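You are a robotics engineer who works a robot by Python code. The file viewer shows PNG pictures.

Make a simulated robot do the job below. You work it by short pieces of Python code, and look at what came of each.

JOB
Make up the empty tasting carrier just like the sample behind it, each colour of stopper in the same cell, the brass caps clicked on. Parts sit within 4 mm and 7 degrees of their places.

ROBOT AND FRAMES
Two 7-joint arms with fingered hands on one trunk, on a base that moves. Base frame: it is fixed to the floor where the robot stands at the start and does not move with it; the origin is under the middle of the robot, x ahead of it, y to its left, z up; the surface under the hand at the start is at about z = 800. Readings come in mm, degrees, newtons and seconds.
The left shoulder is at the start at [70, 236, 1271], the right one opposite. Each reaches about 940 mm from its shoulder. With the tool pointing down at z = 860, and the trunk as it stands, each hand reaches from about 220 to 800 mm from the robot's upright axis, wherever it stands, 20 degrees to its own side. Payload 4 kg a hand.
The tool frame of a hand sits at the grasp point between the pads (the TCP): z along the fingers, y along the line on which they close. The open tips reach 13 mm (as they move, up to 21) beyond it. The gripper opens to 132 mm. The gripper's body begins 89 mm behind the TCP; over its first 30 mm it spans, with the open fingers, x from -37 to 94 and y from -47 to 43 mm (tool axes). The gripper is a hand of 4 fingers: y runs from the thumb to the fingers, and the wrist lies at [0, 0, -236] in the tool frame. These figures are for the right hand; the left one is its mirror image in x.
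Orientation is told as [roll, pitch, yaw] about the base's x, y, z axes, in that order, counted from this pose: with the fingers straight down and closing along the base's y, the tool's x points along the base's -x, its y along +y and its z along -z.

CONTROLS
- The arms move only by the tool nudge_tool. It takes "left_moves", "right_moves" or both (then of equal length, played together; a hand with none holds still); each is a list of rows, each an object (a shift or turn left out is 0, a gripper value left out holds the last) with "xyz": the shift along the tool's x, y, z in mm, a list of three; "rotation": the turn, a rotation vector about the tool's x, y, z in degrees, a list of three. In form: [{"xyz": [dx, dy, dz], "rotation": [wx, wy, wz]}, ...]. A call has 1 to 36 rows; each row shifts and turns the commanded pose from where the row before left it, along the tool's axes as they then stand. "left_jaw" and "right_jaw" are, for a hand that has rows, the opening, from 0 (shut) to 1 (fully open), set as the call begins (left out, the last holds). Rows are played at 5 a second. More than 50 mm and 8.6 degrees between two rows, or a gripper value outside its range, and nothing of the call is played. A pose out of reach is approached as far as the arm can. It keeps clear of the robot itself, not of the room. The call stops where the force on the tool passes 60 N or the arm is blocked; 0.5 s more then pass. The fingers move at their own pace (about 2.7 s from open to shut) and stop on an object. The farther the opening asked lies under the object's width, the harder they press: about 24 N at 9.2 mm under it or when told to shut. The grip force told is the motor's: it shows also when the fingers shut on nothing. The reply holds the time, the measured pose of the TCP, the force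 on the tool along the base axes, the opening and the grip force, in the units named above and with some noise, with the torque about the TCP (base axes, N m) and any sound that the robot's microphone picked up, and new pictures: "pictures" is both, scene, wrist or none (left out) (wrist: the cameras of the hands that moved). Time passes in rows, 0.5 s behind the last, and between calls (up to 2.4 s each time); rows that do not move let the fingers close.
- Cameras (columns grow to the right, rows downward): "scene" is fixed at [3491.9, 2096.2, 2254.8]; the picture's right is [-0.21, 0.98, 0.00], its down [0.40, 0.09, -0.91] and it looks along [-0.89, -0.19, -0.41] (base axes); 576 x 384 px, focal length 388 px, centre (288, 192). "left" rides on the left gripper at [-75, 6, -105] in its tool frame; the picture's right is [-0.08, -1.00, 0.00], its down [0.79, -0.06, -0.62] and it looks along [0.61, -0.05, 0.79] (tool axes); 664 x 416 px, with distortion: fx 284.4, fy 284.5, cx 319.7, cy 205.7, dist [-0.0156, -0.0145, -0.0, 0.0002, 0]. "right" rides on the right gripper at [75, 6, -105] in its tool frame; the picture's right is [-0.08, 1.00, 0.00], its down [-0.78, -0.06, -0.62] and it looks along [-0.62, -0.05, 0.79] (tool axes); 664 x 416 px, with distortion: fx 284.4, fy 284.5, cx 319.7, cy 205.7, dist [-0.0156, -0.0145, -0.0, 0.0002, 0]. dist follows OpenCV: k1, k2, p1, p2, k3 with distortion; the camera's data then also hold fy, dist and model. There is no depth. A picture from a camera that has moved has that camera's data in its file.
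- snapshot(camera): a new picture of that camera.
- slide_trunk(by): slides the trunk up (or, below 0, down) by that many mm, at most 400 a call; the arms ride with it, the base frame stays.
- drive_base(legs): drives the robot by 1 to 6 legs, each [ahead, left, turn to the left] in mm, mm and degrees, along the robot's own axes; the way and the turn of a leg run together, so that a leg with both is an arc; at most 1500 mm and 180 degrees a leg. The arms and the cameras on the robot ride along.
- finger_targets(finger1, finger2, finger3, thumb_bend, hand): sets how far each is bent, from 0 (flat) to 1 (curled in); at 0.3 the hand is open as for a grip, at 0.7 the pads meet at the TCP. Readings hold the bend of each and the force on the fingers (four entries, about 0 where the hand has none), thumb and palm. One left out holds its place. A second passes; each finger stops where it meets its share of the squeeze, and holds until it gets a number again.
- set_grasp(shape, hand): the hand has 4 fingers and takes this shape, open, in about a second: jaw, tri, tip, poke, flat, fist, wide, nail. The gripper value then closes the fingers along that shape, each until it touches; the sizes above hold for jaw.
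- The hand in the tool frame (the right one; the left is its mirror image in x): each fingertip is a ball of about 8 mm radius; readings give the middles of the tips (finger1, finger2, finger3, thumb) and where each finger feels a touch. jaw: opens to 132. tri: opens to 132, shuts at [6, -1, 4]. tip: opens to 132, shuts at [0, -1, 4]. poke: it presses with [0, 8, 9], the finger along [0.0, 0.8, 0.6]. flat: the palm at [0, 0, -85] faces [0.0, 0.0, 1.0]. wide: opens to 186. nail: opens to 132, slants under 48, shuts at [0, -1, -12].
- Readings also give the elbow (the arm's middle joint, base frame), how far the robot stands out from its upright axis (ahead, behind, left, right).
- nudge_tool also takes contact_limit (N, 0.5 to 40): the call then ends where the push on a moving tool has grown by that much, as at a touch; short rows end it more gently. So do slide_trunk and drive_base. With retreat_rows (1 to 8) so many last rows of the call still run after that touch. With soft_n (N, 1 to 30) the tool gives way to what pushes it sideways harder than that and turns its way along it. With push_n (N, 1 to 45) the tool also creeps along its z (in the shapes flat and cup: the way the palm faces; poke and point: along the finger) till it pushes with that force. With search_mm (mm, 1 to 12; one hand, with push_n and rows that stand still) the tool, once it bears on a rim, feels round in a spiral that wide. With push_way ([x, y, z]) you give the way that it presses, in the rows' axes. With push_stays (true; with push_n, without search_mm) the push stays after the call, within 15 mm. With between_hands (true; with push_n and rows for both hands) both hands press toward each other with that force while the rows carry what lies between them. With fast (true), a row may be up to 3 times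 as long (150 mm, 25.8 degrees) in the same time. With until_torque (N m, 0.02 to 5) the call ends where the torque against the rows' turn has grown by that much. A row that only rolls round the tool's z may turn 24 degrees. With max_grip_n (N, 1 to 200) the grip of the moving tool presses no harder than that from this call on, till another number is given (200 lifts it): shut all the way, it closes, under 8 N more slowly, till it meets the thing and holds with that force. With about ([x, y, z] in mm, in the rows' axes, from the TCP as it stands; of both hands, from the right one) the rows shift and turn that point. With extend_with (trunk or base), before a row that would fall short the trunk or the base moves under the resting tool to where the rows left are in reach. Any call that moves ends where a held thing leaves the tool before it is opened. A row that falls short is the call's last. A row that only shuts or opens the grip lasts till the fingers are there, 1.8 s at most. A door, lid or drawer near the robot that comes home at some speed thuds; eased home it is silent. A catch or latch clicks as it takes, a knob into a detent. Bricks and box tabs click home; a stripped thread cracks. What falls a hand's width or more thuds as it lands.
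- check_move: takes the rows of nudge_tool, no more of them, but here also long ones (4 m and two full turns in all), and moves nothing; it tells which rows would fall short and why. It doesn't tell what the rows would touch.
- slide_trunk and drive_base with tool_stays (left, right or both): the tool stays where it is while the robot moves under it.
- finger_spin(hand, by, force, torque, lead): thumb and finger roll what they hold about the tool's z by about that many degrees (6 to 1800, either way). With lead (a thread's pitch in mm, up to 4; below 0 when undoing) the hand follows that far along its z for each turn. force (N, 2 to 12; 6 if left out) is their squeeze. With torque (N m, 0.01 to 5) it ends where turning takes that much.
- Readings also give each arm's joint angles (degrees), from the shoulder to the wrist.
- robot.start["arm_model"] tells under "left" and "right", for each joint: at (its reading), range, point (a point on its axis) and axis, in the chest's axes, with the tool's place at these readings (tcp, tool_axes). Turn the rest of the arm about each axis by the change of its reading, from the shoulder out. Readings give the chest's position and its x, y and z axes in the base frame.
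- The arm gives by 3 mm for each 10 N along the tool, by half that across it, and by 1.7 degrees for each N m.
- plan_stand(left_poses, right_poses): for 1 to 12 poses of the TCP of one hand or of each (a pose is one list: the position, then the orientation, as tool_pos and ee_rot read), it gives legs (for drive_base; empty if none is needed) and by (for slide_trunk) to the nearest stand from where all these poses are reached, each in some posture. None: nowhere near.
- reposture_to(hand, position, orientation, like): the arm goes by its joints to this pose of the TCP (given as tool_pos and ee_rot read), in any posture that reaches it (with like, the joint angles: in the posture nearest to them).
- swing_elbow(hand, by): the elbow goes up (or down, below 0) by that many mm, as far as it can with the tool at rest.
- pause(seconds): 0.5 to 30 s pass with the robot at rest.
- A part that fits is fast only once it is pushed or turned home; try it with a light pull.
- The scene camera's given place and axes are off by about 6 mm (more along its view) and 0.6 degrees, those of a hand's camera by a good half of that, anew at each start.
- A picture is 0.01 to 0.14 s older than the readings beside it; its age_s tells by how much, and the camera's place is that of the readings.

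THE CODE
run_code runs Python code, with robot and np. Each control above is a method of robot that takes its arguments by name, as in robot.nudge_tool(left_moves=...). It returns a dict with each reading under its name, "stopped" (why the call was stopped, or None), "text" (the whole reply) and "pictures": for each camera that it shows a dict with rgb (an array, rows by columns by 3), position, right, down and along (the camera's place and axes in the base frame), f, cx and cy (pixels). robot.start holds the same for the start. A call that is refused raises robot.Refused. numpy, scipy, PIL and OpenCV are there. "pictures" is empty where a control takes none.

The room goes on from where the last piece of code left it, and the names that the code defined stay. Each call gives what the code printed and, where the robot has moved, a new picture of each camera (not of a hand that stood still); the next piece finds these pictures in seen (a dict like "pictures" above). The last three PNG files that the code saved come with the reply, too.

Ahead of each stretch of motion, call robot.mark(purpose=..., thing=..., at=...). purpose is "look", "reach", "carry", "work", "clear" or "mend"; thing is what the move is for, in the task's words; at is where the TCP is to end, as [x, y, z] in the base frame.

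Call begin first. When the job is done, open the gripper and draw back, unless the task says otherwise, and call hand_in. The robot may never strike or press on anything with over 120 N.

Request:
begin()

```text
The code runs in /workdir/runs/start0.
t: 0.0
left_tool_pos: [579.3, 50.6, 1063.4]
left_ee_rot: [0.1, 0.1, -0.1]
left_contact_force: [0.7, -0.1, 0.8]
left_torque: [-0.03, -0.03, 0.0]
left_grip_width: 131.4
left_grasp_force: 0.0
left_shape: jaw
left_bend: [0.3, 0.3, 0.3, 0.3]
left_finger forces: [0.0, 0.1, 0.0, 0.0, 0.0, 0.1]
left_fingertips: [[-23.8, 73.6, 5.6], [-0.1, 74.2, 5.1], [23.3, 74.7, 5.2], [0.1, -75.5, 3.7]]
left_joint angles: [114.5, 11.0, -110.1, 79.9, -79.5, 26.1, -112.9]
left_elbow: [388.7, 271.8, 1404.4]
right_tool_pos: [488.4, -411.4, 1092.6]
right_ee_rot: [0.1, 0.1, 0.0]
right_contact_force: [0.6, 0.2, 0.8]
right_torque: [-0.01, 0.0, -0.01]
right_grip_width: 131.7
right_grasp_force: 0.0
right_shape: jaw
right_bend: [0.3, 0.3, 0.3, 0.3]
right_finger forces: [0.0, 0.1, 0.1, 0.0, 0.1, 0.0]
right_fingertips: [[22.9, 74.5, 5.0], [-0.1, 74.7, 4.9], [-22.7, 74.5, 4.5], [-0.1, -74.8, 3.7]]
right_joint angles: [-26.7, 132.8, 21.5, 106.1, -66.1, 32.1, 41.4]
right_elbow: [205.3, -481.1, 1476.2]
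trunk travel left (down, up): [-750.0, 190.0]
robot x, y, heading: [-1.1, 1.0, -0.0]
stands out: [681.0, 288.0, 348.0, 568.0]
chest position: [3.6, -1.1, 1270.5]
chest axes: [[1.0, 0.0, -0.0037], [0.0, 1.0, 0.0013], [0.0037, -0.0013, 1.0]]
at 0 s; pictures: scene, right, left
```

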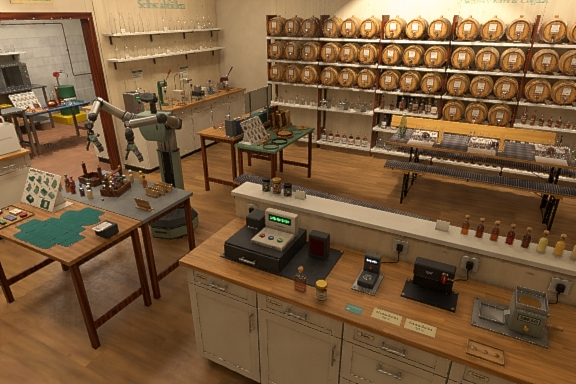

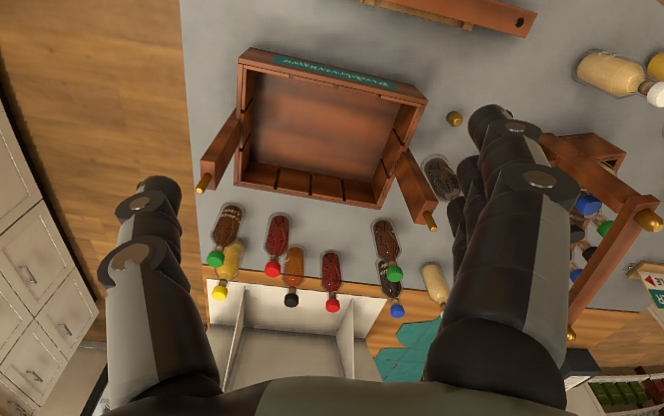

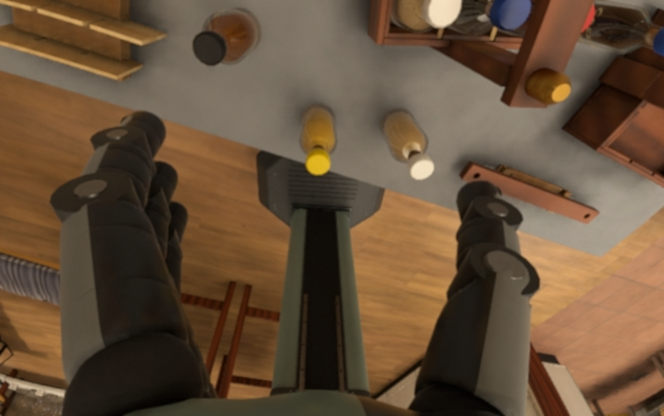

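```python
import numpy as np, cv2, os
from PIL import Image
print(robot.start.keys())
P=robot.start['pictures']
for k,v in P.items():
    print(k,{a:(b if a!='rgb' else b.shape) for a,b in v.items()})
print(robot.start['arm_model'])
def up(img,name,s=3,box=None):
    if box is not None:
        img=img[box[1]:box[3],box[0]:box[2]]
    im=cv2.resize(np.ascontiguousarray(img),None,fx=s,fy=s,interpolation=cv2.INTER_CUBIC)
    Image.fromarray(im).save(name)
up(P['scene']['rgb'],'a.png',7,(0,80,220,280))
up(P['right']['rgb'],'b.png',2.5)
up(P['left']['rgb'],'c.png',2.5)
print(os.getcwd(),os.listdir('.'))
```

```text
dict_keys(['stopped', 'text', 't', 'left_tool_pos', 'left_ee_rot', 'left_contact_force', 'left_torque', 'left_grip_width', 'left_grasp_force', 'left_shape', 'left_bend', 'left_finger forces', 'left_fingertips', 'left_joint angles', 'left_elbow', 'right_tool_pos', 'right_ee_rot', 'right_contact_force', 'right_torque', 'right_grip_width', 'right_grasp_force', 'right_shape', 'right_bend', 'right_finger forces', 'right_fingertips', 'right_joint angles', 'right_elbow', 'trunk travel left (down, up)', 'robot x, y, heading', 'stands out', 'chest position', 'chest axes', 'pictures', 'arm_model'])
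scene {'position': array([3491.9, 2096.2, 2254.8]), 'right': array([-0.2068,  0.9784,  0.    ]), 'down': array([ 0.4048,  0.0856, -0.9104]), 'along': array([-0.8907, -0.1883, -0.4138]), 'f': 388.1, 'cx': 288.0, 'cy': 192.0, 'age_s': 0.11, 'rgb': (384, 576, 3)}
right {'position': array([ 414.2, -406. , 1195.9]), 'right': array([0.0771, 0.997 , 0.0013]), 'down': array([ 0.7854, -0.0616,  0.616 ]), 'along': array([ 0.6142, -0.0464, -0.7878]), 'f': 284.4, 'cx': 319.7, 'cy': 205.7, 'fy': 284.5, 'dist': array([-0.0156, -0.0145, -0.    ,  0.0002,  0.    ]), 'model': 'radial', 'age_s': 0.032, 'rgb': (416, 664, 3)}
left {'position': array([ 655.3,   56.1, 1168.2]), 'right': array([ 7.78e-02, -9.97e-01, -8.00e-04]), 'down': array([-0.7847, -0.0617,  0.6167]), 'along': array([-0.615 , -0.0473, -0.7871]), 'f': 284.4, 'cx': 319.7, 'cy': 205.7, 'fy': 284.5, 'dist': array([-0.0156, -0.0145, -0.    ,  0.0002,  0.    ]), 'model': 'radial', 'age_s': 0.031, 'rgb': (416, 664, 3)}
{'left': {'at': [114.52, 10.98, -110.05, 79.91, -79.46, 26.15, -112.87], 'range': [[-66.0, 170.0], [-23.0, 147.0], [-147.0, 147.0], [2.0, 144.0], [-84.0, 84.0], [-115.0, 115.0], [-172.0, 172.0]], 'point': [[65.3, 163.9, 0.3], [65.3, 237.2, 0.2], [158.2, 257.1, 43.0], [384.7, 274.5, 135.4], [538.7, 40.4, 104.6], [571.0, 53.7, 34.3], [571.3, 53.6, -20.7]], 'axis': [[0.0, -1.0, 0.0013], [-0.4183, 0.0012, 0.9083], [-0.8917, -0.1909, -0.4104], [0.3337, 0.3355, -0.881], [-0.8243, -0.3496, -0.4453], [-0.3886, 0.9214, -0.004], [-0.0063, 0.0016, 1.0]], 'slides': [False, False, False, False, False, False, False], 'tcp': [572.5, 53.3, -202.0], 'tool_axes': [[-1.0, 0.0, -0.0063], [0.0, 1.0, -0.0016], [0.0063, -0.0016, -1.0]]}, 'right': {'at': [-26.74, 132.83, 21.46, 106.13, -66.12, 32.12, 41.37], 'range': [[-66.0, 170.0], [-23.0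, 147.0], [-147.0, 147.0], [2.0, 144.0], [-84.0, 84.0], [-115.0, 115.0], [-172.0, 172.0]], 'point': [[65.3, -160.6, 0.7], [65.3, -233.9, 0.8], [97.0, -310.2, 64.3], [200.7, -480.5, 206.9], [450.9, -376.5, 129.0], [478.9, -407.9, 62.7], [479.3, -408.0, 7.7]], 'axis': [[0.0, -1.0, 0.0013], [-0.8947, 0.0006, 0.4467], [0.3037, -0.7325, 0.6092], [-0.0225, 0.6337, 0.7732], [0.5564, -0.6347, 0.5364], [0.7504, 0.661, 0.0037], [0.0065, -0.0017, -1.0]], 'slides': [False, False, False, False, False, False, False], 'tcp': [480.4, -408.3, -173.6], 'tool_axes': [[-1.0, -0.0001, -0.0065], [0.0, 1.0, -0.0017], [0.0065, -0.0017, -1.0]]}}
/workdir/runs/start0 ['now.json', '.link', '.new', 'a.png', '.mark', 'c.png', '.shown', 'printed.txt', 'pics', 'b.png']
at 0 s; pictures: a.png, b.png, c.png
```

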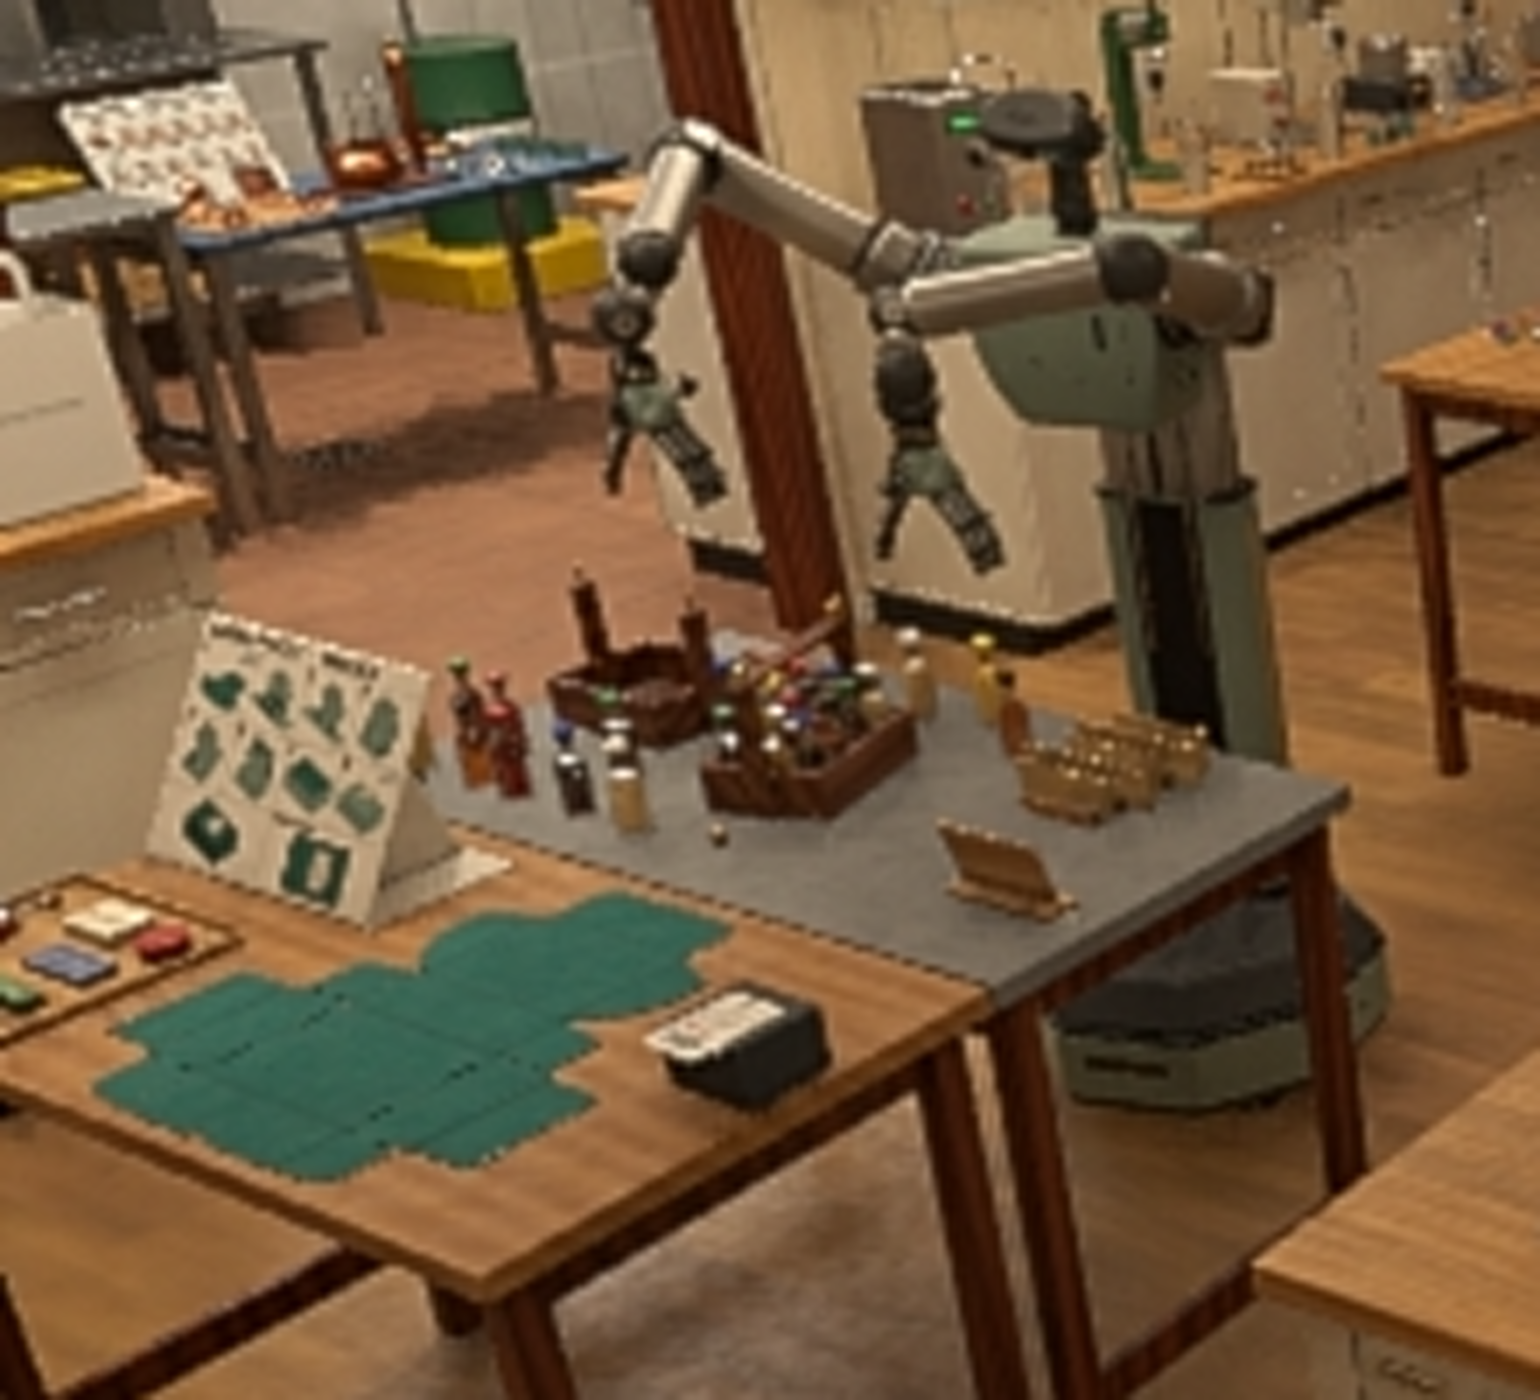

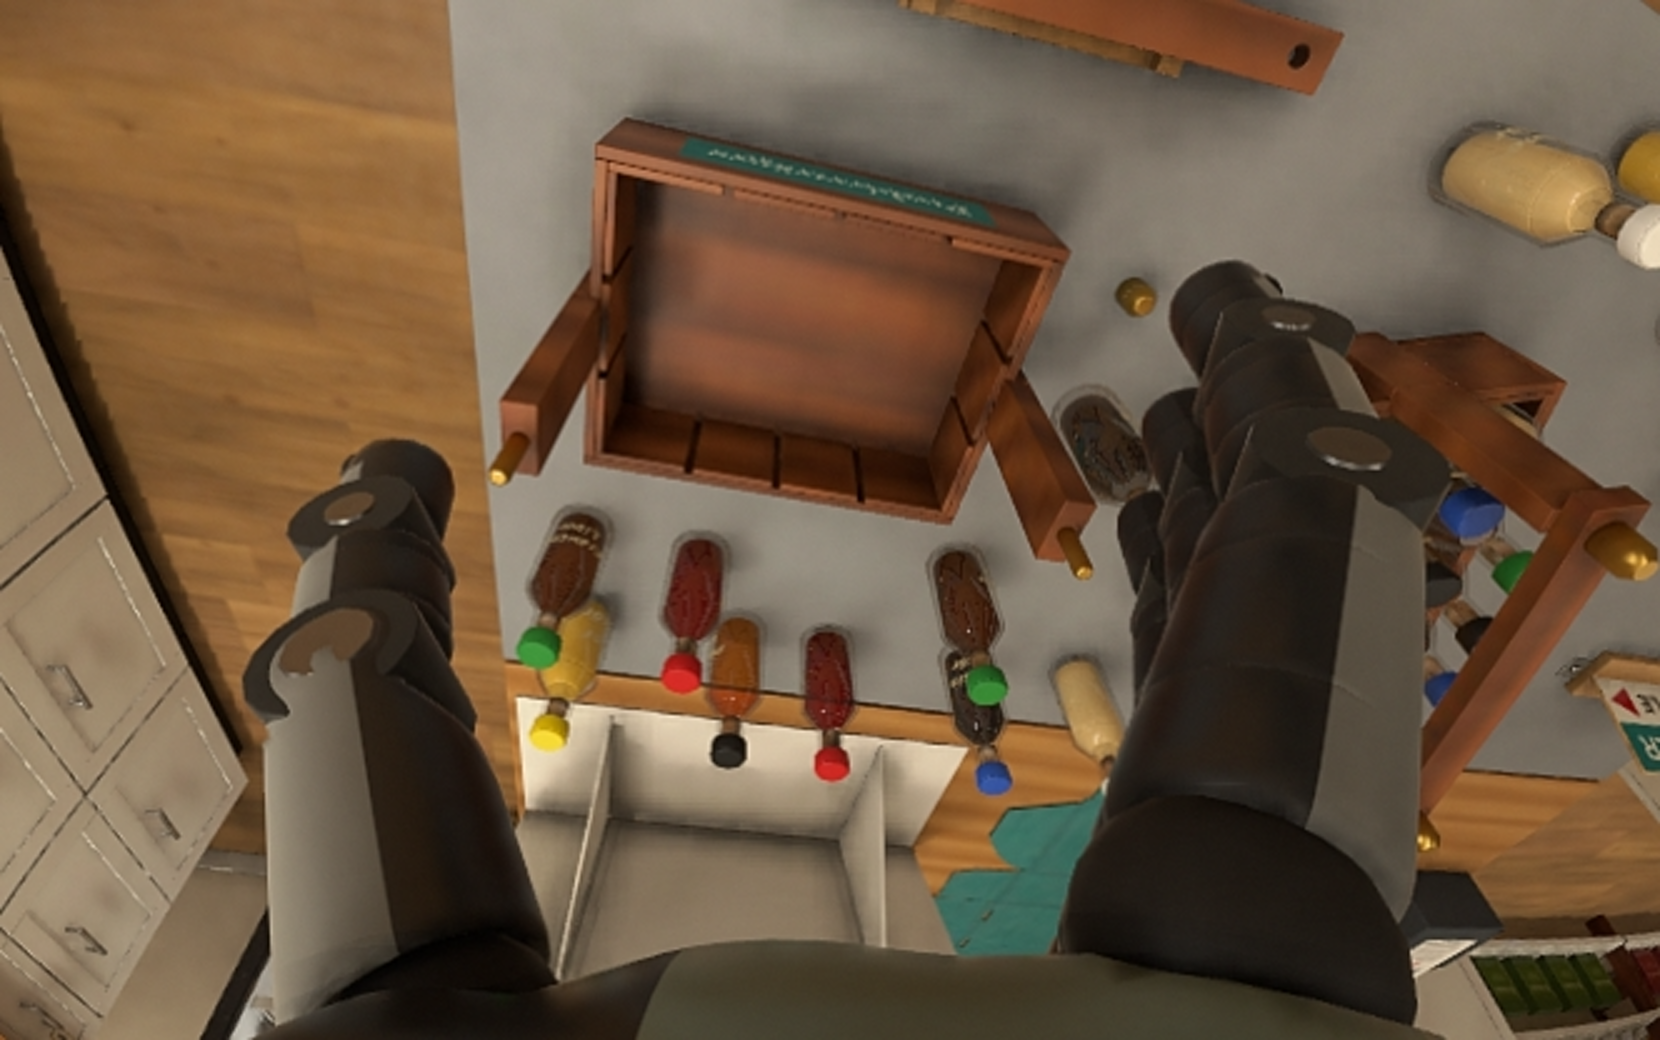

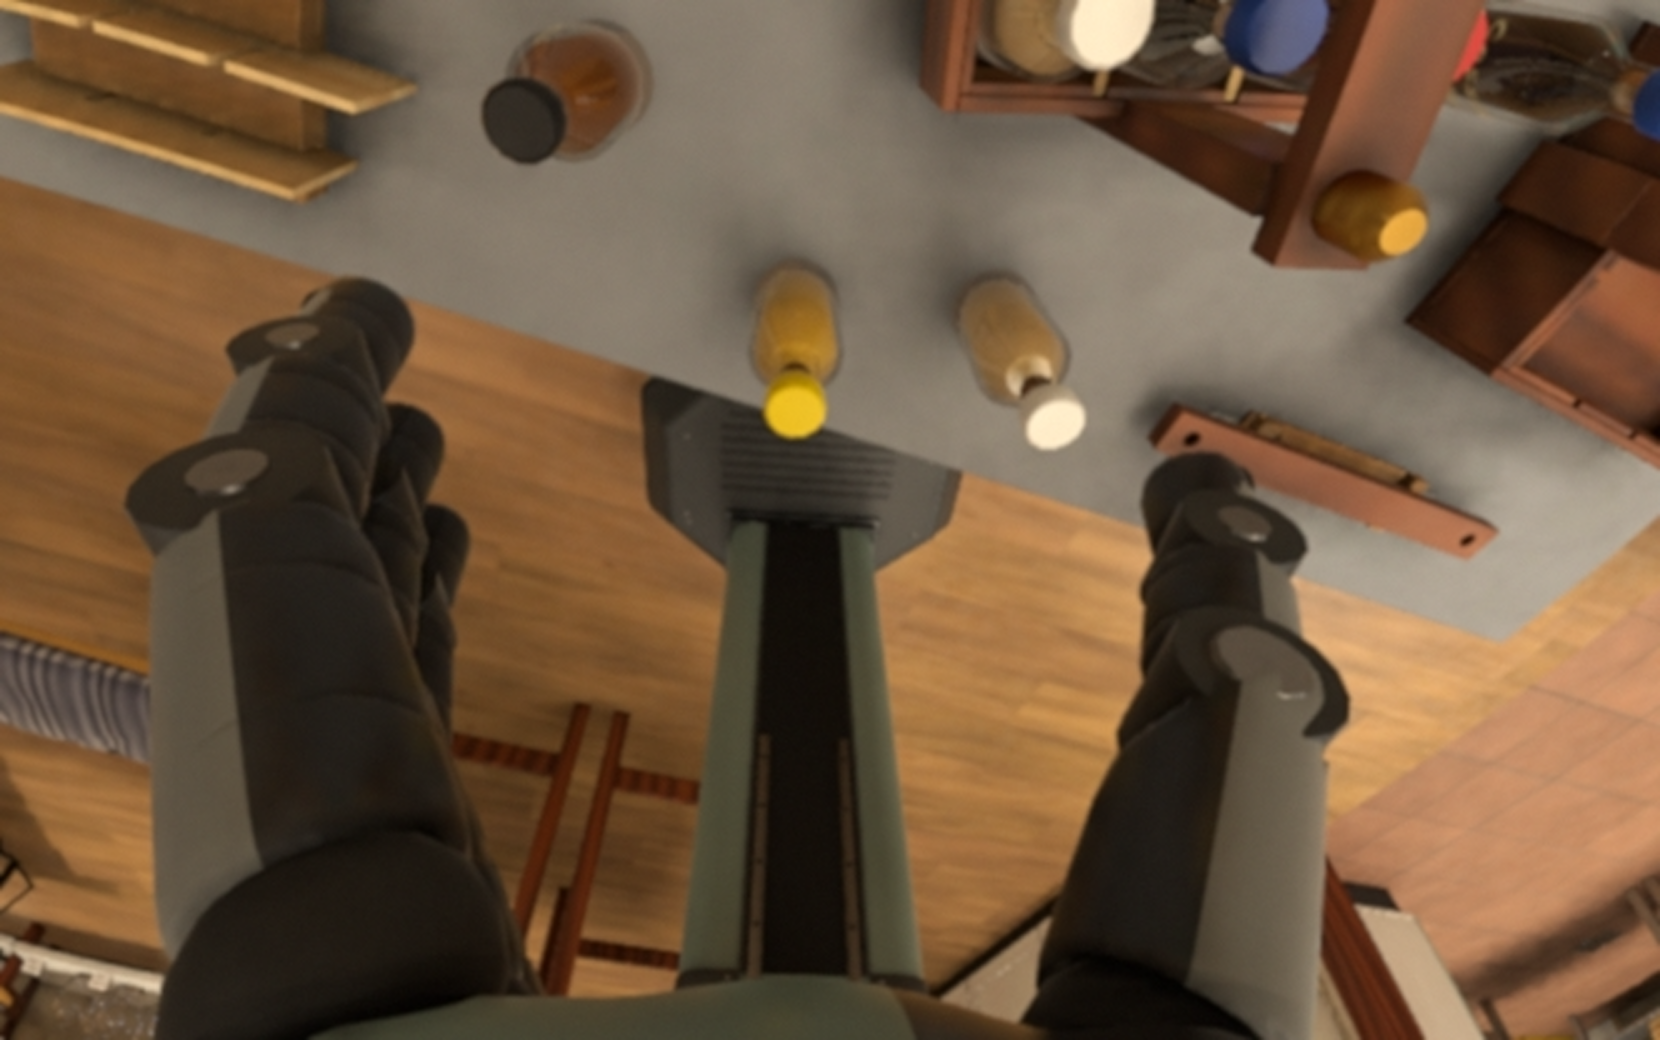

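```python
from scipy.spatial.transform import Rotation as Rot
import copy
def proj(c,X):
    X=np.asarray(X,float); d=X-np.array(c['position'])
    x=d@np.array(c['right']); y=d@np.array(c['down']); z=d@np.array(c['along'])
    x=x/z;y=y/z
    if 'dist' in c:
        k1,k2,p1,p2,k3=c['dist']; r2=x*x+y*y
        r2c=np.minimum(r2,2.6)
        f=1+k1*r2c+k2*r2c**2+k3*r2c**3
        x,y=x*f+2*p1*x*y+p2*(r2+2*x*x), y*f+p1*(r2+2*y*y)+2*p2*x*y
    u=c['f']*x+c['cx']; v=c.get('fy',c['f'])*y+c['cy']
    u=np.where(z>0,u,-1e4)
    return np.stack([u,v],-1)
def ray(c,u,v):
    x=(u-c['cx'])/c['f']; y=(v-c['cy'])/c.get('fy',c['f'])
    if 'dist' in c:
        k1,k2,p1,p2,k3=c['dist']; x0,y0=x,y
        for _ in range(30):
            r2=x*x+y*y; f=1+k1*r2+k2*r2**2+k3*r2**3
            x,y=(x0-2*p1*x*y-p2*(r2+2*x*x))/f,(y0-p1*(r2+2*y*y)-2*p2*x*y)/f
    d=x*np.array(c['right'])+y*np.array(c['down'])+np.array(c['along'])
    return d/np.linalg.norm(d)
def onz(c,u,v,z):
    d=ray(c,u,v); p=np.array(c['position']); return p+d*(z-p[2])/d[2]
def tri(obs):
    A=np.zeros((3,3));b=np.zeros(3)
    for c,u,v in obs:
        d=ray(c,u,v); M=np.eye(3)-np.outer(d,d); w=1
        A+=M;b+=M@np.array(c['position'])
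    X=np.linalg.solve(A,b)
    return X,[np.round(proj(c,X)-[u,v],1).tolist() for c,u,v in obs]
def ortho(c,z,xr,yr,s=1.5,grid=50):
    # x up, y left
    xs=np.arange(xr[1],xr[0],-1/s); ys=np.arange(yr[1],yr[0],-1/s)
    XX,YY=np.meshgrid(xs,ys,indexing='ij')
    uv=proj(c,np.stack([XX,YY,np.full_like(XX,z)],-1)).astype(np.float32)
    im=cv2.remap(np.ascontiguousarray(c['rgb']),uv[...,0],uv[...,1],cv2.INTER_CUBIC)
    if grid:
        ov=im.copy()
        for x in range(int(np.ceil(xr[0]/grid)*grid),int(xr[1]),grid):
            r=int(round((xr[1]-x)*s)); cv2.line(ov,(0,r),(im.shape[1],r),(0,255,255),1)
        for y in range(int(np.ceil(yr[0]/grid)*grid),int(yr[1]),grid):
            q=int(round((yr[1]-y)*s)); cv2.line(ov,(q,0),(q,im.shape[0]),(0,255,255),1)
        im=cv2.addWeighted(im,0.75,ov,0.25,0)
        for x in range(int(np.ceil(xr[0]/grid)*grid),int(xr[1]),grid):
            r=int(round((xr[1]-x)*s)); cv2.putText(im,str(x),(2,r-2),0,0.4,(255,255,0),1)
        for y in range(int(np.ceil(yr[0]/grid)*grid),int(yr[1]),grid):
            q=int(round((yr[1]-y)*s)); cv2.putText(im,str(y),(q+2,12),0,0.4,(255,255,0),1)
    return im
def save(im,n): Image.fromarray(im).save(n)
S0,R0,L0=P['scene'],P['right'],P['left']
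save(ortho(R0,800,(200,1000),(-700,500),1.3),'a.png')
save(ortho(L0,800,(200,1000),(-700,500),1.3),'b.png')
save(ortho(S0,800,(100,1100),(-800,700),1.0,100),'c.png')
```

```text
at 0 s; pictures: a.png, b.png, c.png
```

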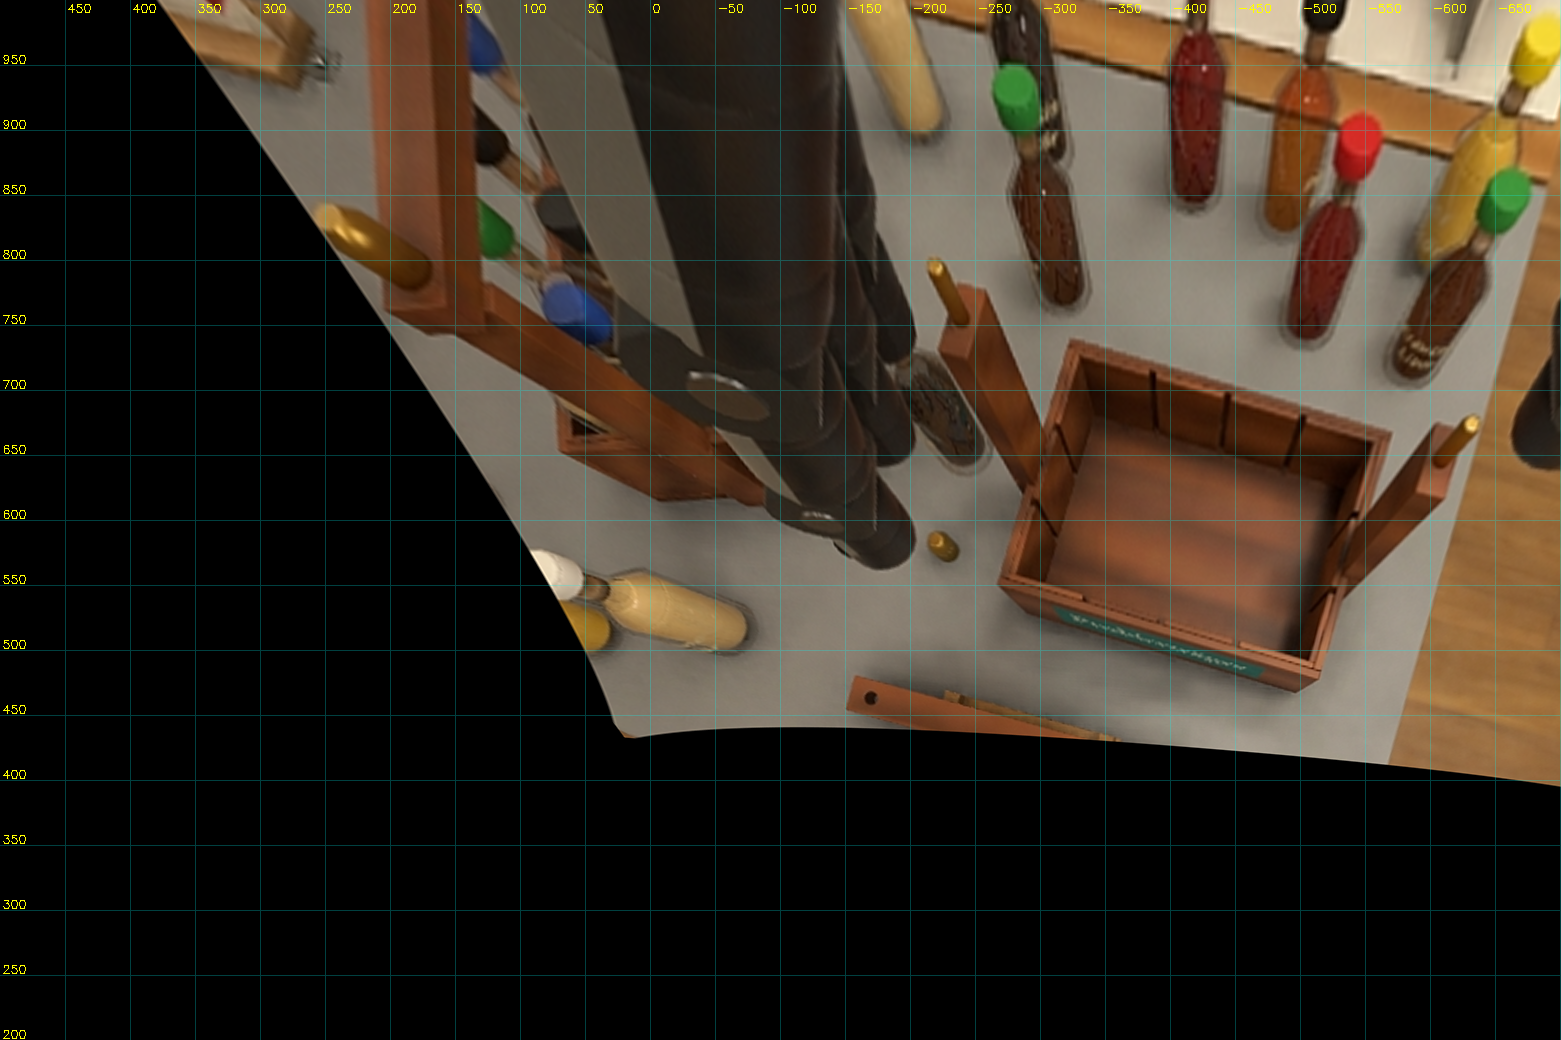

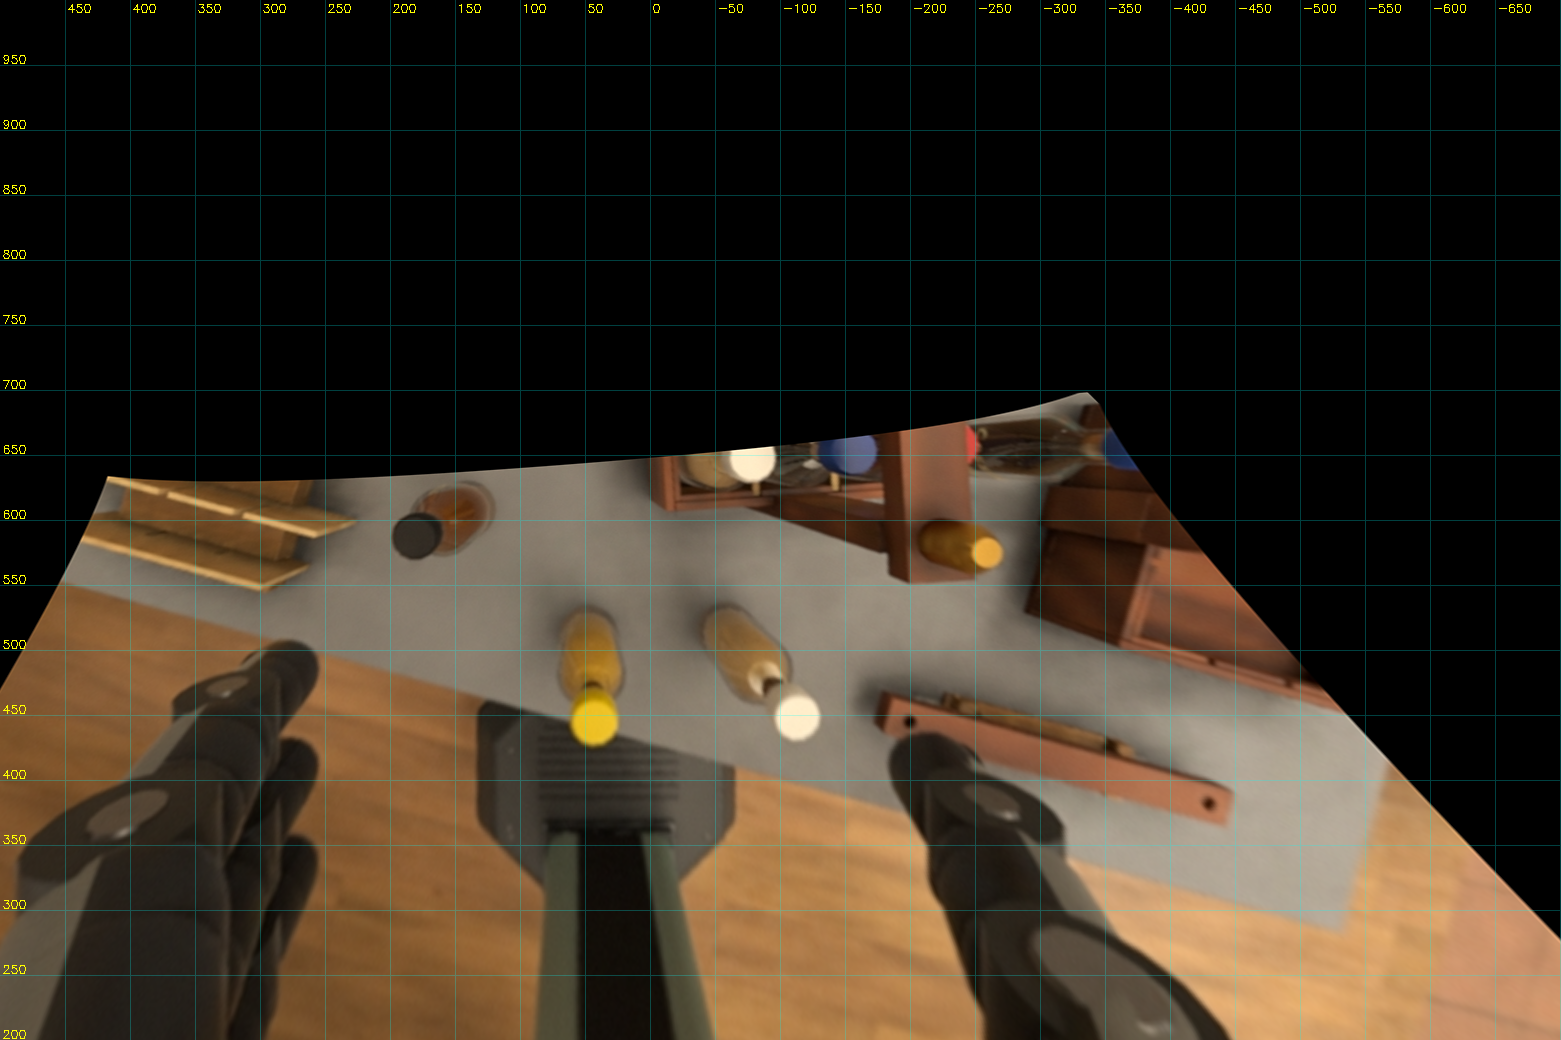

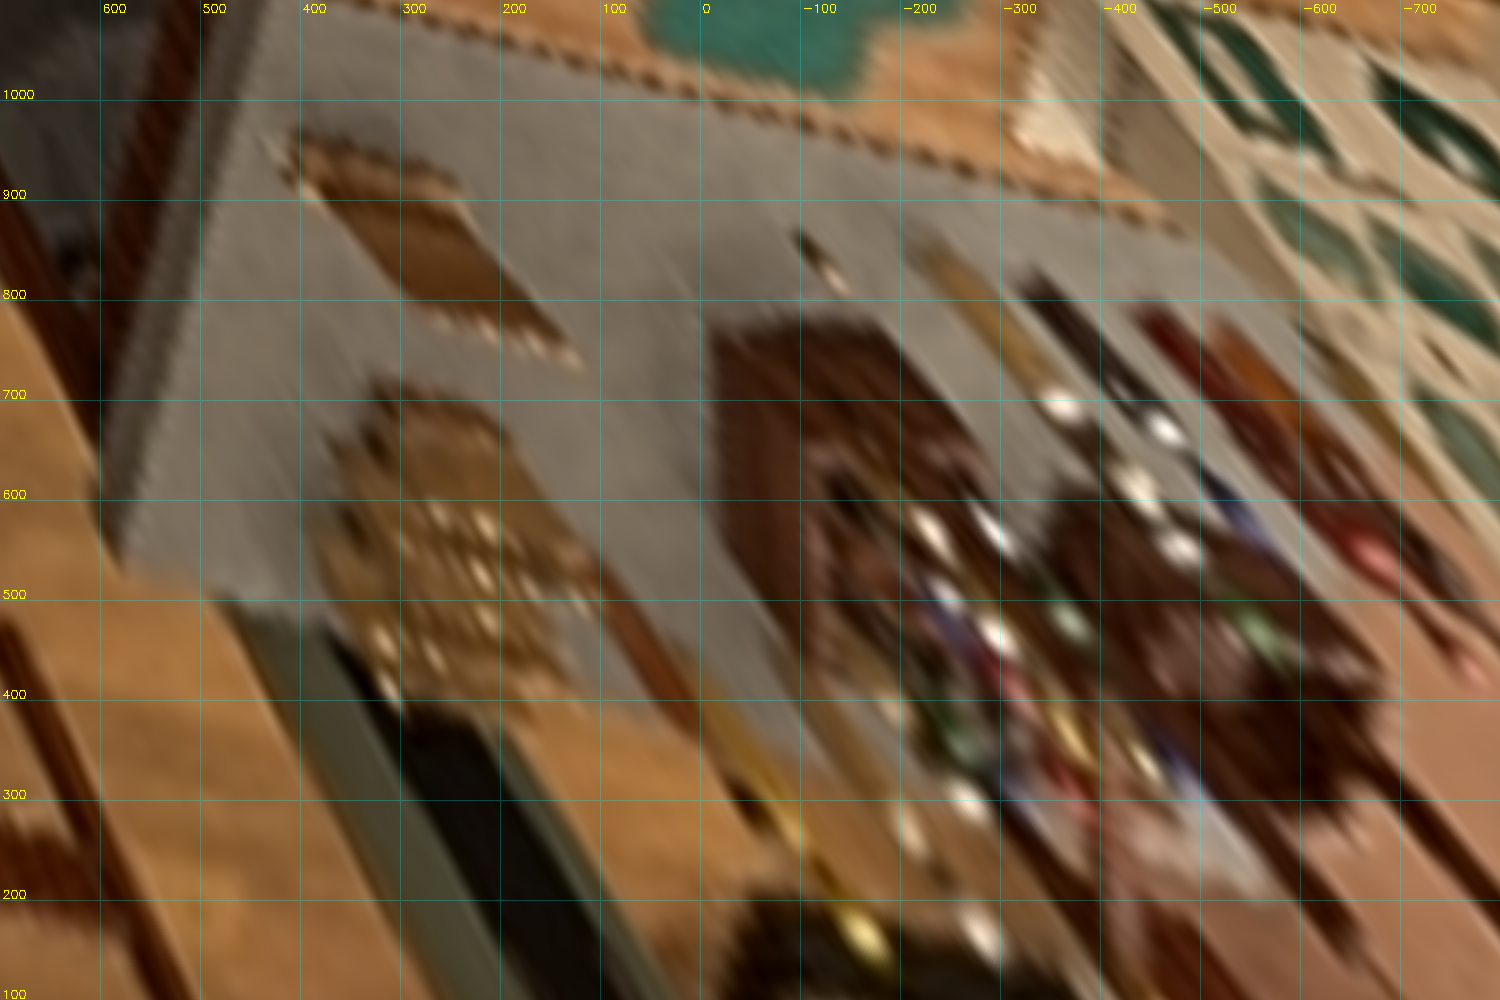

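```python
import time
def snap(cam,n=4):
    cs=[]
    for i in range(n):
        r=robot.snapshot(camera=cam); cs.append(r['pictures'][cam])
    c=dict(cs[0])
    c['rgb']=np.clip(np.mean([x['rgb'].astype(float) for x in cs],0)+.5,0,255).astype(np.uint8)
    for k in ['position','right','down','along']:
        c[k]=np.mean([x[k] for x in cs],0)
    c['spread']=np.std([x['position'] for x in cs],0)
    c['last']=r
    return c
t=time.time()
R0=snap('right',6);L0=snap('left',6);S0=snap('scene',6)
print(time.time()-t,R0['position'],R0['spread'],L0['position'],L0['spread'])
print(R0['last']['text'])
def crop(c,box,s,name=None,gamma=1.0,tick=10):
    img=c['rgb'][box[1]:box[3],box[0]:box[2]]
    img=(255*(img/255.)**gamma).astype(np.uint8)
    im=cv2.resize(np.ascontiguousarray(img),None,fx=s,fy=s,interpolation=cv2.INTER_CUBIC)
    for u in range((box[0]//tick+1)*tick,box[2],tick):
        q=int((u-box[0]+.5)*s); cv2.line(im,(q,0),(q,6),(0,255,255),1)
        if u%(2*tick)==0: cv2.putText(im,str(u),(q-12,18),0,0.4,(0,255,255),1)
    for v in range((box[1]//tick+1)*tick,box[3],tick):
        q=int((v-box[1]+.5)*s); cv2.line(im,(0,q),(6,q),(0,255,255),1)
        if v%(2*tick)==0: cv2.putText(im,str(v),(8,q+4),0,0.4,(0,255,255),1)
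    if name: save(im,name)
    return im
crop(R0,(180,30,480,250),5,'a.png',0.7)
crop(S0,(55,155,195,225),11,'b.png',0.7)
crop(L0,(360,0,664,240),5,'c.png',0.7)
```

```text
15.153662919998169 [ 414.2 -406.  1195.9] [0.00000000e+00 0.00000000e+00 2.27373675e-13] [ 655.3   56.1 1168.2] [1.13686838e-13 0.00000000e+00 0.00000000e+00]
taken
at 0 s; pictures: a.png, b.png, c.png
```

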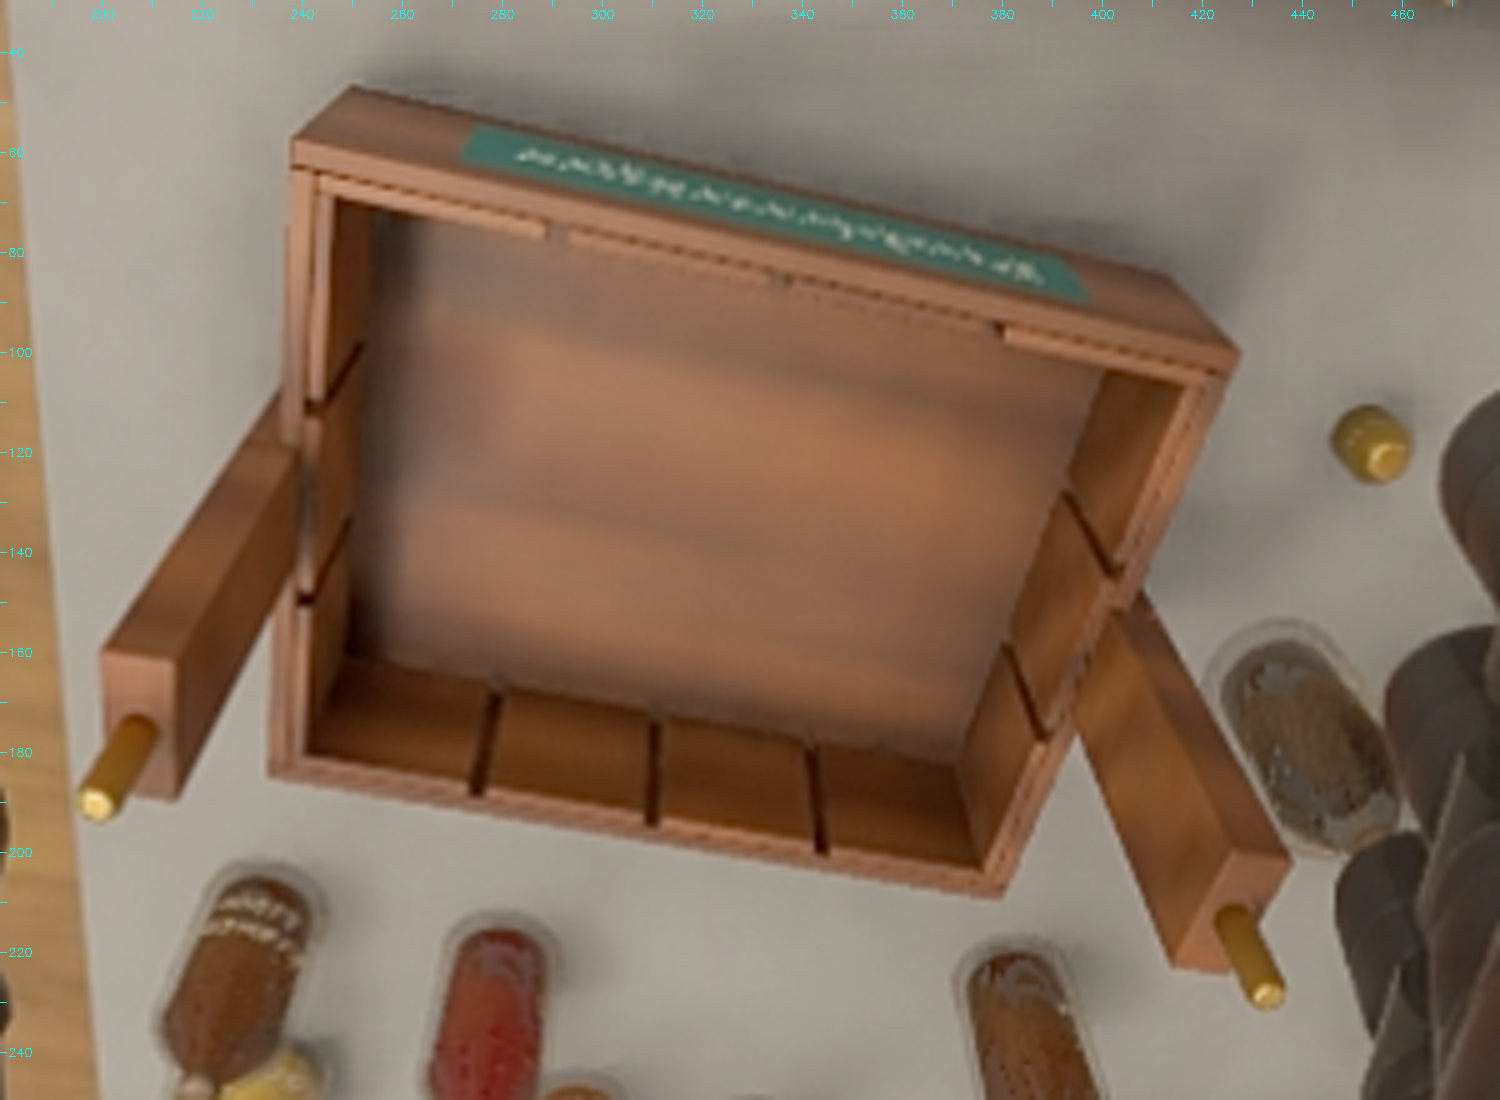

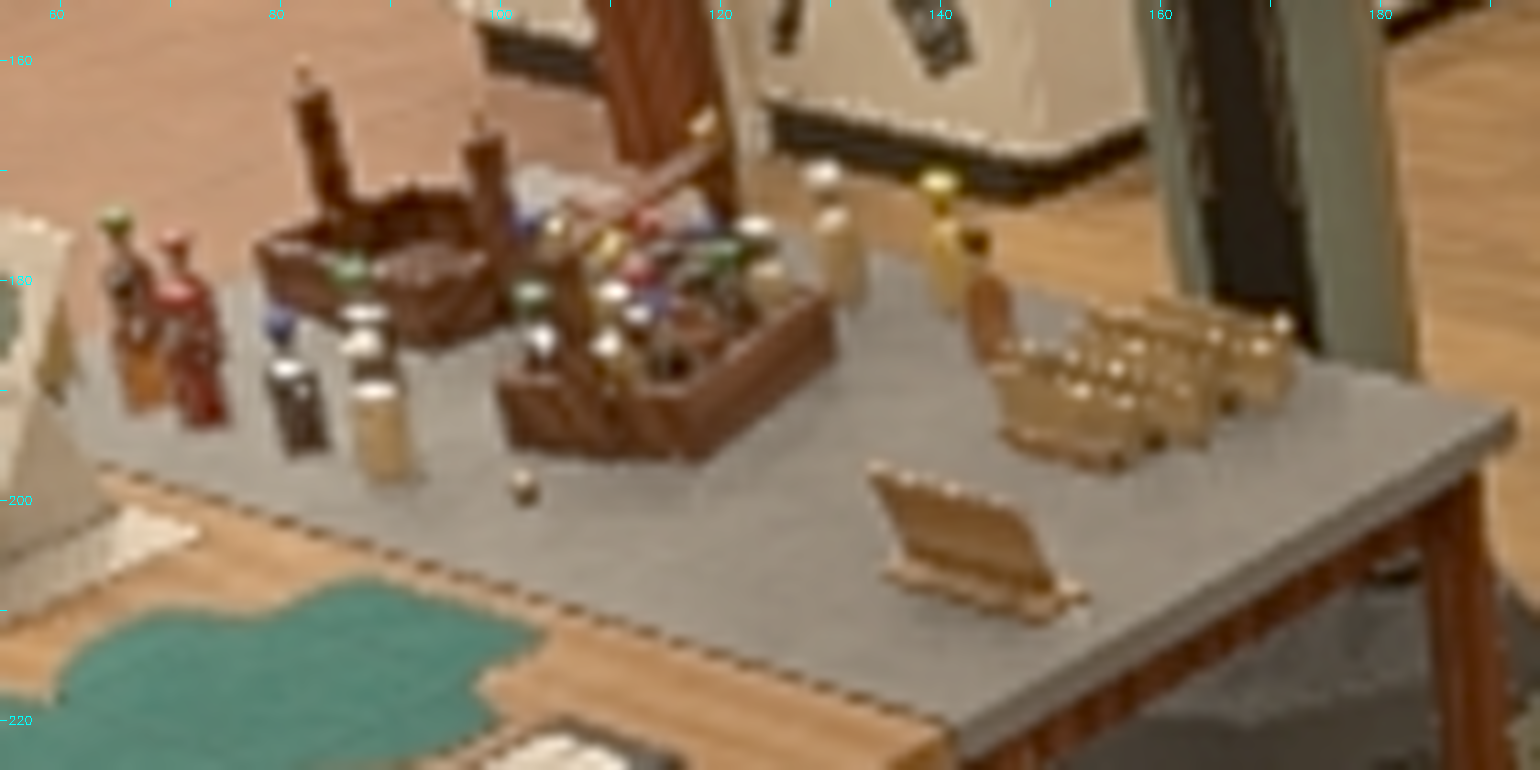

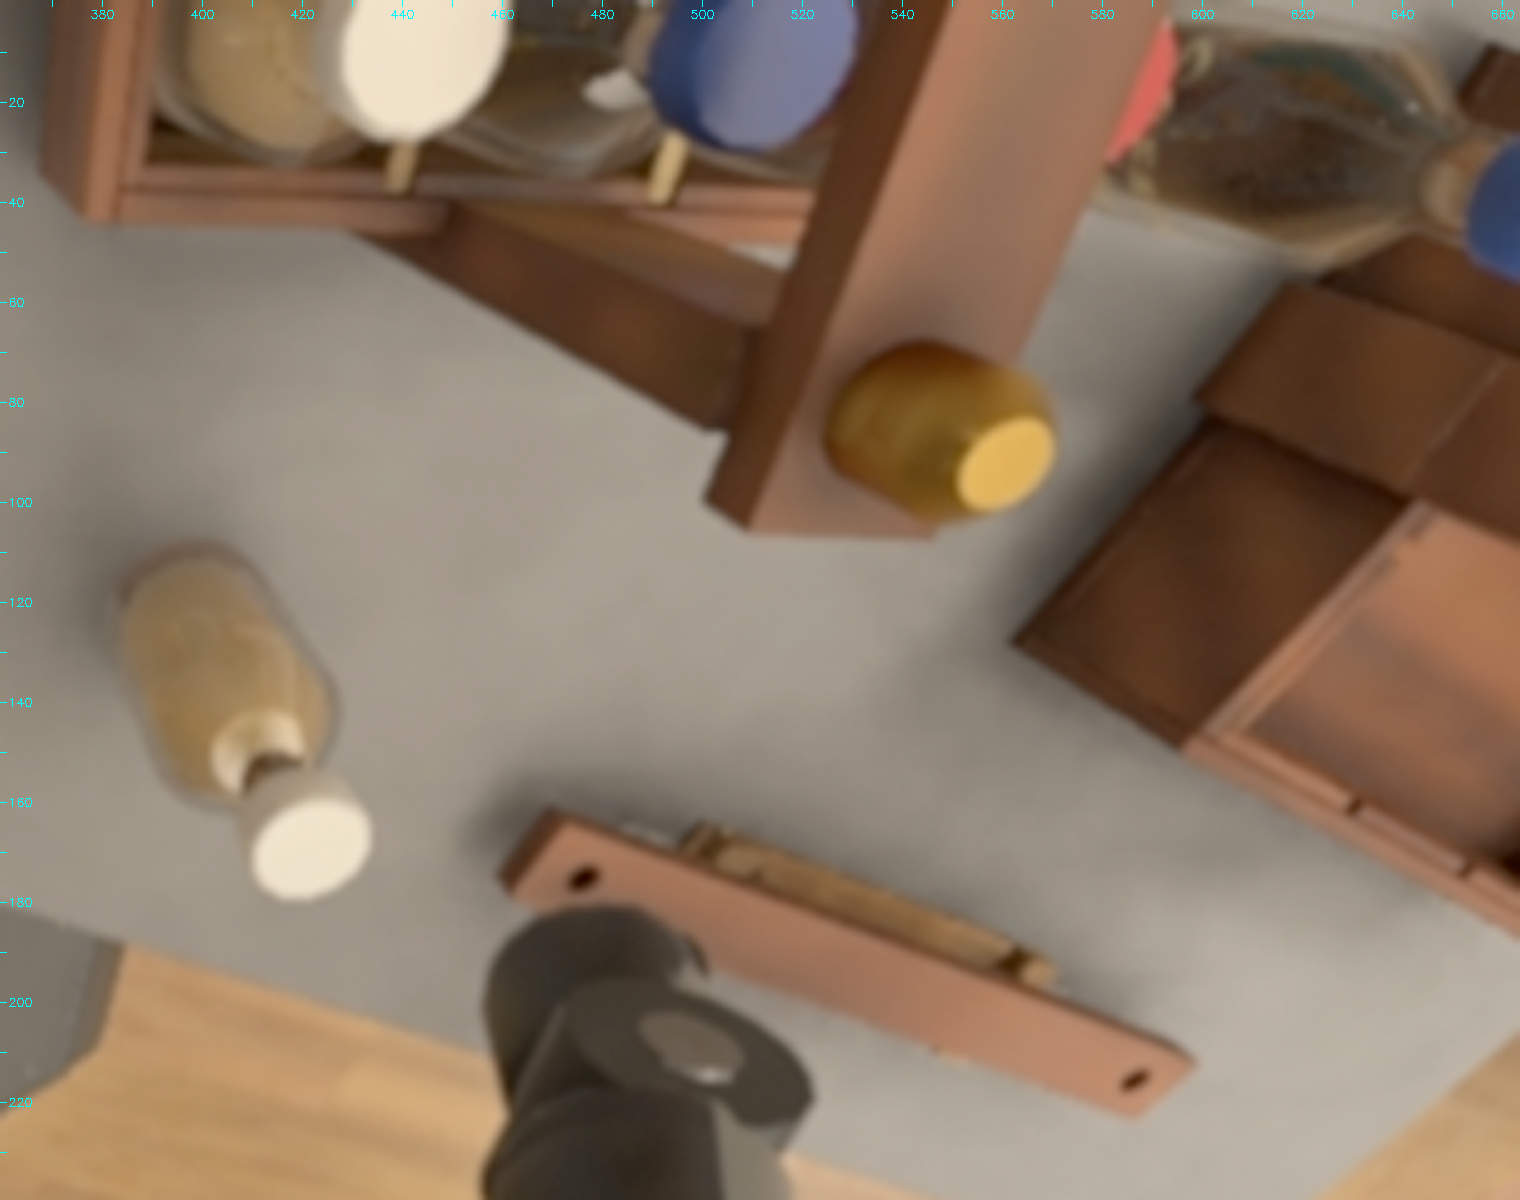

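```python
np.set_printoptions(precision=1,suppress=True,linewidth=150)
for n,a,b in [('hole',(518.9,21.7),(476.1,175.1)),('top corner',(427.7,100.1),(595.5,149.1)),('bot corner',(413.1,84.5),(561.1,127.9)),('white',(659,94),(421.3,168.8)),('cap',(657,225),(560.8,92.2)),('groove1',(379.4,95.3),(630.5,160.5))]:
    print(n,*tri([(R0,*a),(L0,*b)]))
def cp(box,s,x,y): return (box[0]+x/s-.5,box[1]+y/s-.5)
bx=(180,30)
for z in [860,865,870]:
    C=[onz(R0,*cp(bx,5,*p),z) for p in [(292,138),(1241,353),(1003,897),(268,772)]]
    print(z,np.array(C),[round(np.linalg.norm(C[i]-C[(i+1)%4]),1) for i in range(4)],[round(np.degrees(np.arctan2(*(C[(i+1)%4]-C[i])[[1,0]])),1) for i in range(4)])
print([onz(R0,*cp(bx,5,*p),800) for p in [(353,87),(1168,275)]])
save(ortho(R0,865,(440,740),(-580,-220),4,50),'a.png')
crop(L0,(0,0,280,120),5,'b.png',0.7)
crop(R0,(520,110,664,360),5,'c.png',0.7)
```

```text
hole [ 459.3 -183.4  823.1] [[0.6, -0.7], [0.4, -0.4]]
top corner [ 529.4 -289.   862.4] [[-0.1, 0.2], [-0.2, 0.2]]
bot corner [ 528.9 -289.   798.2] [[0.0, 0.0], [-0.0, 0.0]]
white [514.8 -61.3 912.9] [[2.1, -1.6], [1.4, -1.9]]
cap [ 618.   -87.  1000.2] [[-0.7, 0.8], [-1.6, 1.3]]
groove1 [ 519.8 -345.8  864.2] [[-0.3, 0.7], [-0.7, 0.4]]
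860 [[ 468.1 -497.5  860. ]
 [ 529.9 -288.   860. ]
 [ 689.4 -335.1  860. ]
 [ 627.4 -545.   860. ]] [np.float64(218.4), np.float64(166.2), np.float64(218.9), np.float64(166.3)] [np.float64(73.5), np.float64(-16.4), np.float64(-106.4), np.float64(163.4)]
865 [[ 467.3 -496.1  865. ]
 [ 528.2 -289.8  865. ]
 [ 685.3 -336.2  865. ]
 [ 624.3 -543.   865. ]] [np.float64(215.2), np.float64(163.7), np.float64(215.6), np.float64(163.8)] [np.float64(73.5), np.float64(-16.4), np.float64(-106.4), np.float64(163.4)]
870 [[ 466.5 -494.8  870. ]
 [ 526.5 -291.6  870. ]
 [ 681.2 -337.2  870. ]
 [ 621.1 -540.9  870. ]] [np.float64(211.9), np.float64(161.3), np.float64(212.4), np.float64(161.3)] [np.float64(73.5), np.float64(-16.4), np.float64(-106.4), np.float64(163.4)]
[array([ 467.7, -495.9,  800. ]), array([ 528.4, -289.5,  800. ])]
at 0 s; pictures: a.png, b.png, c.png
```

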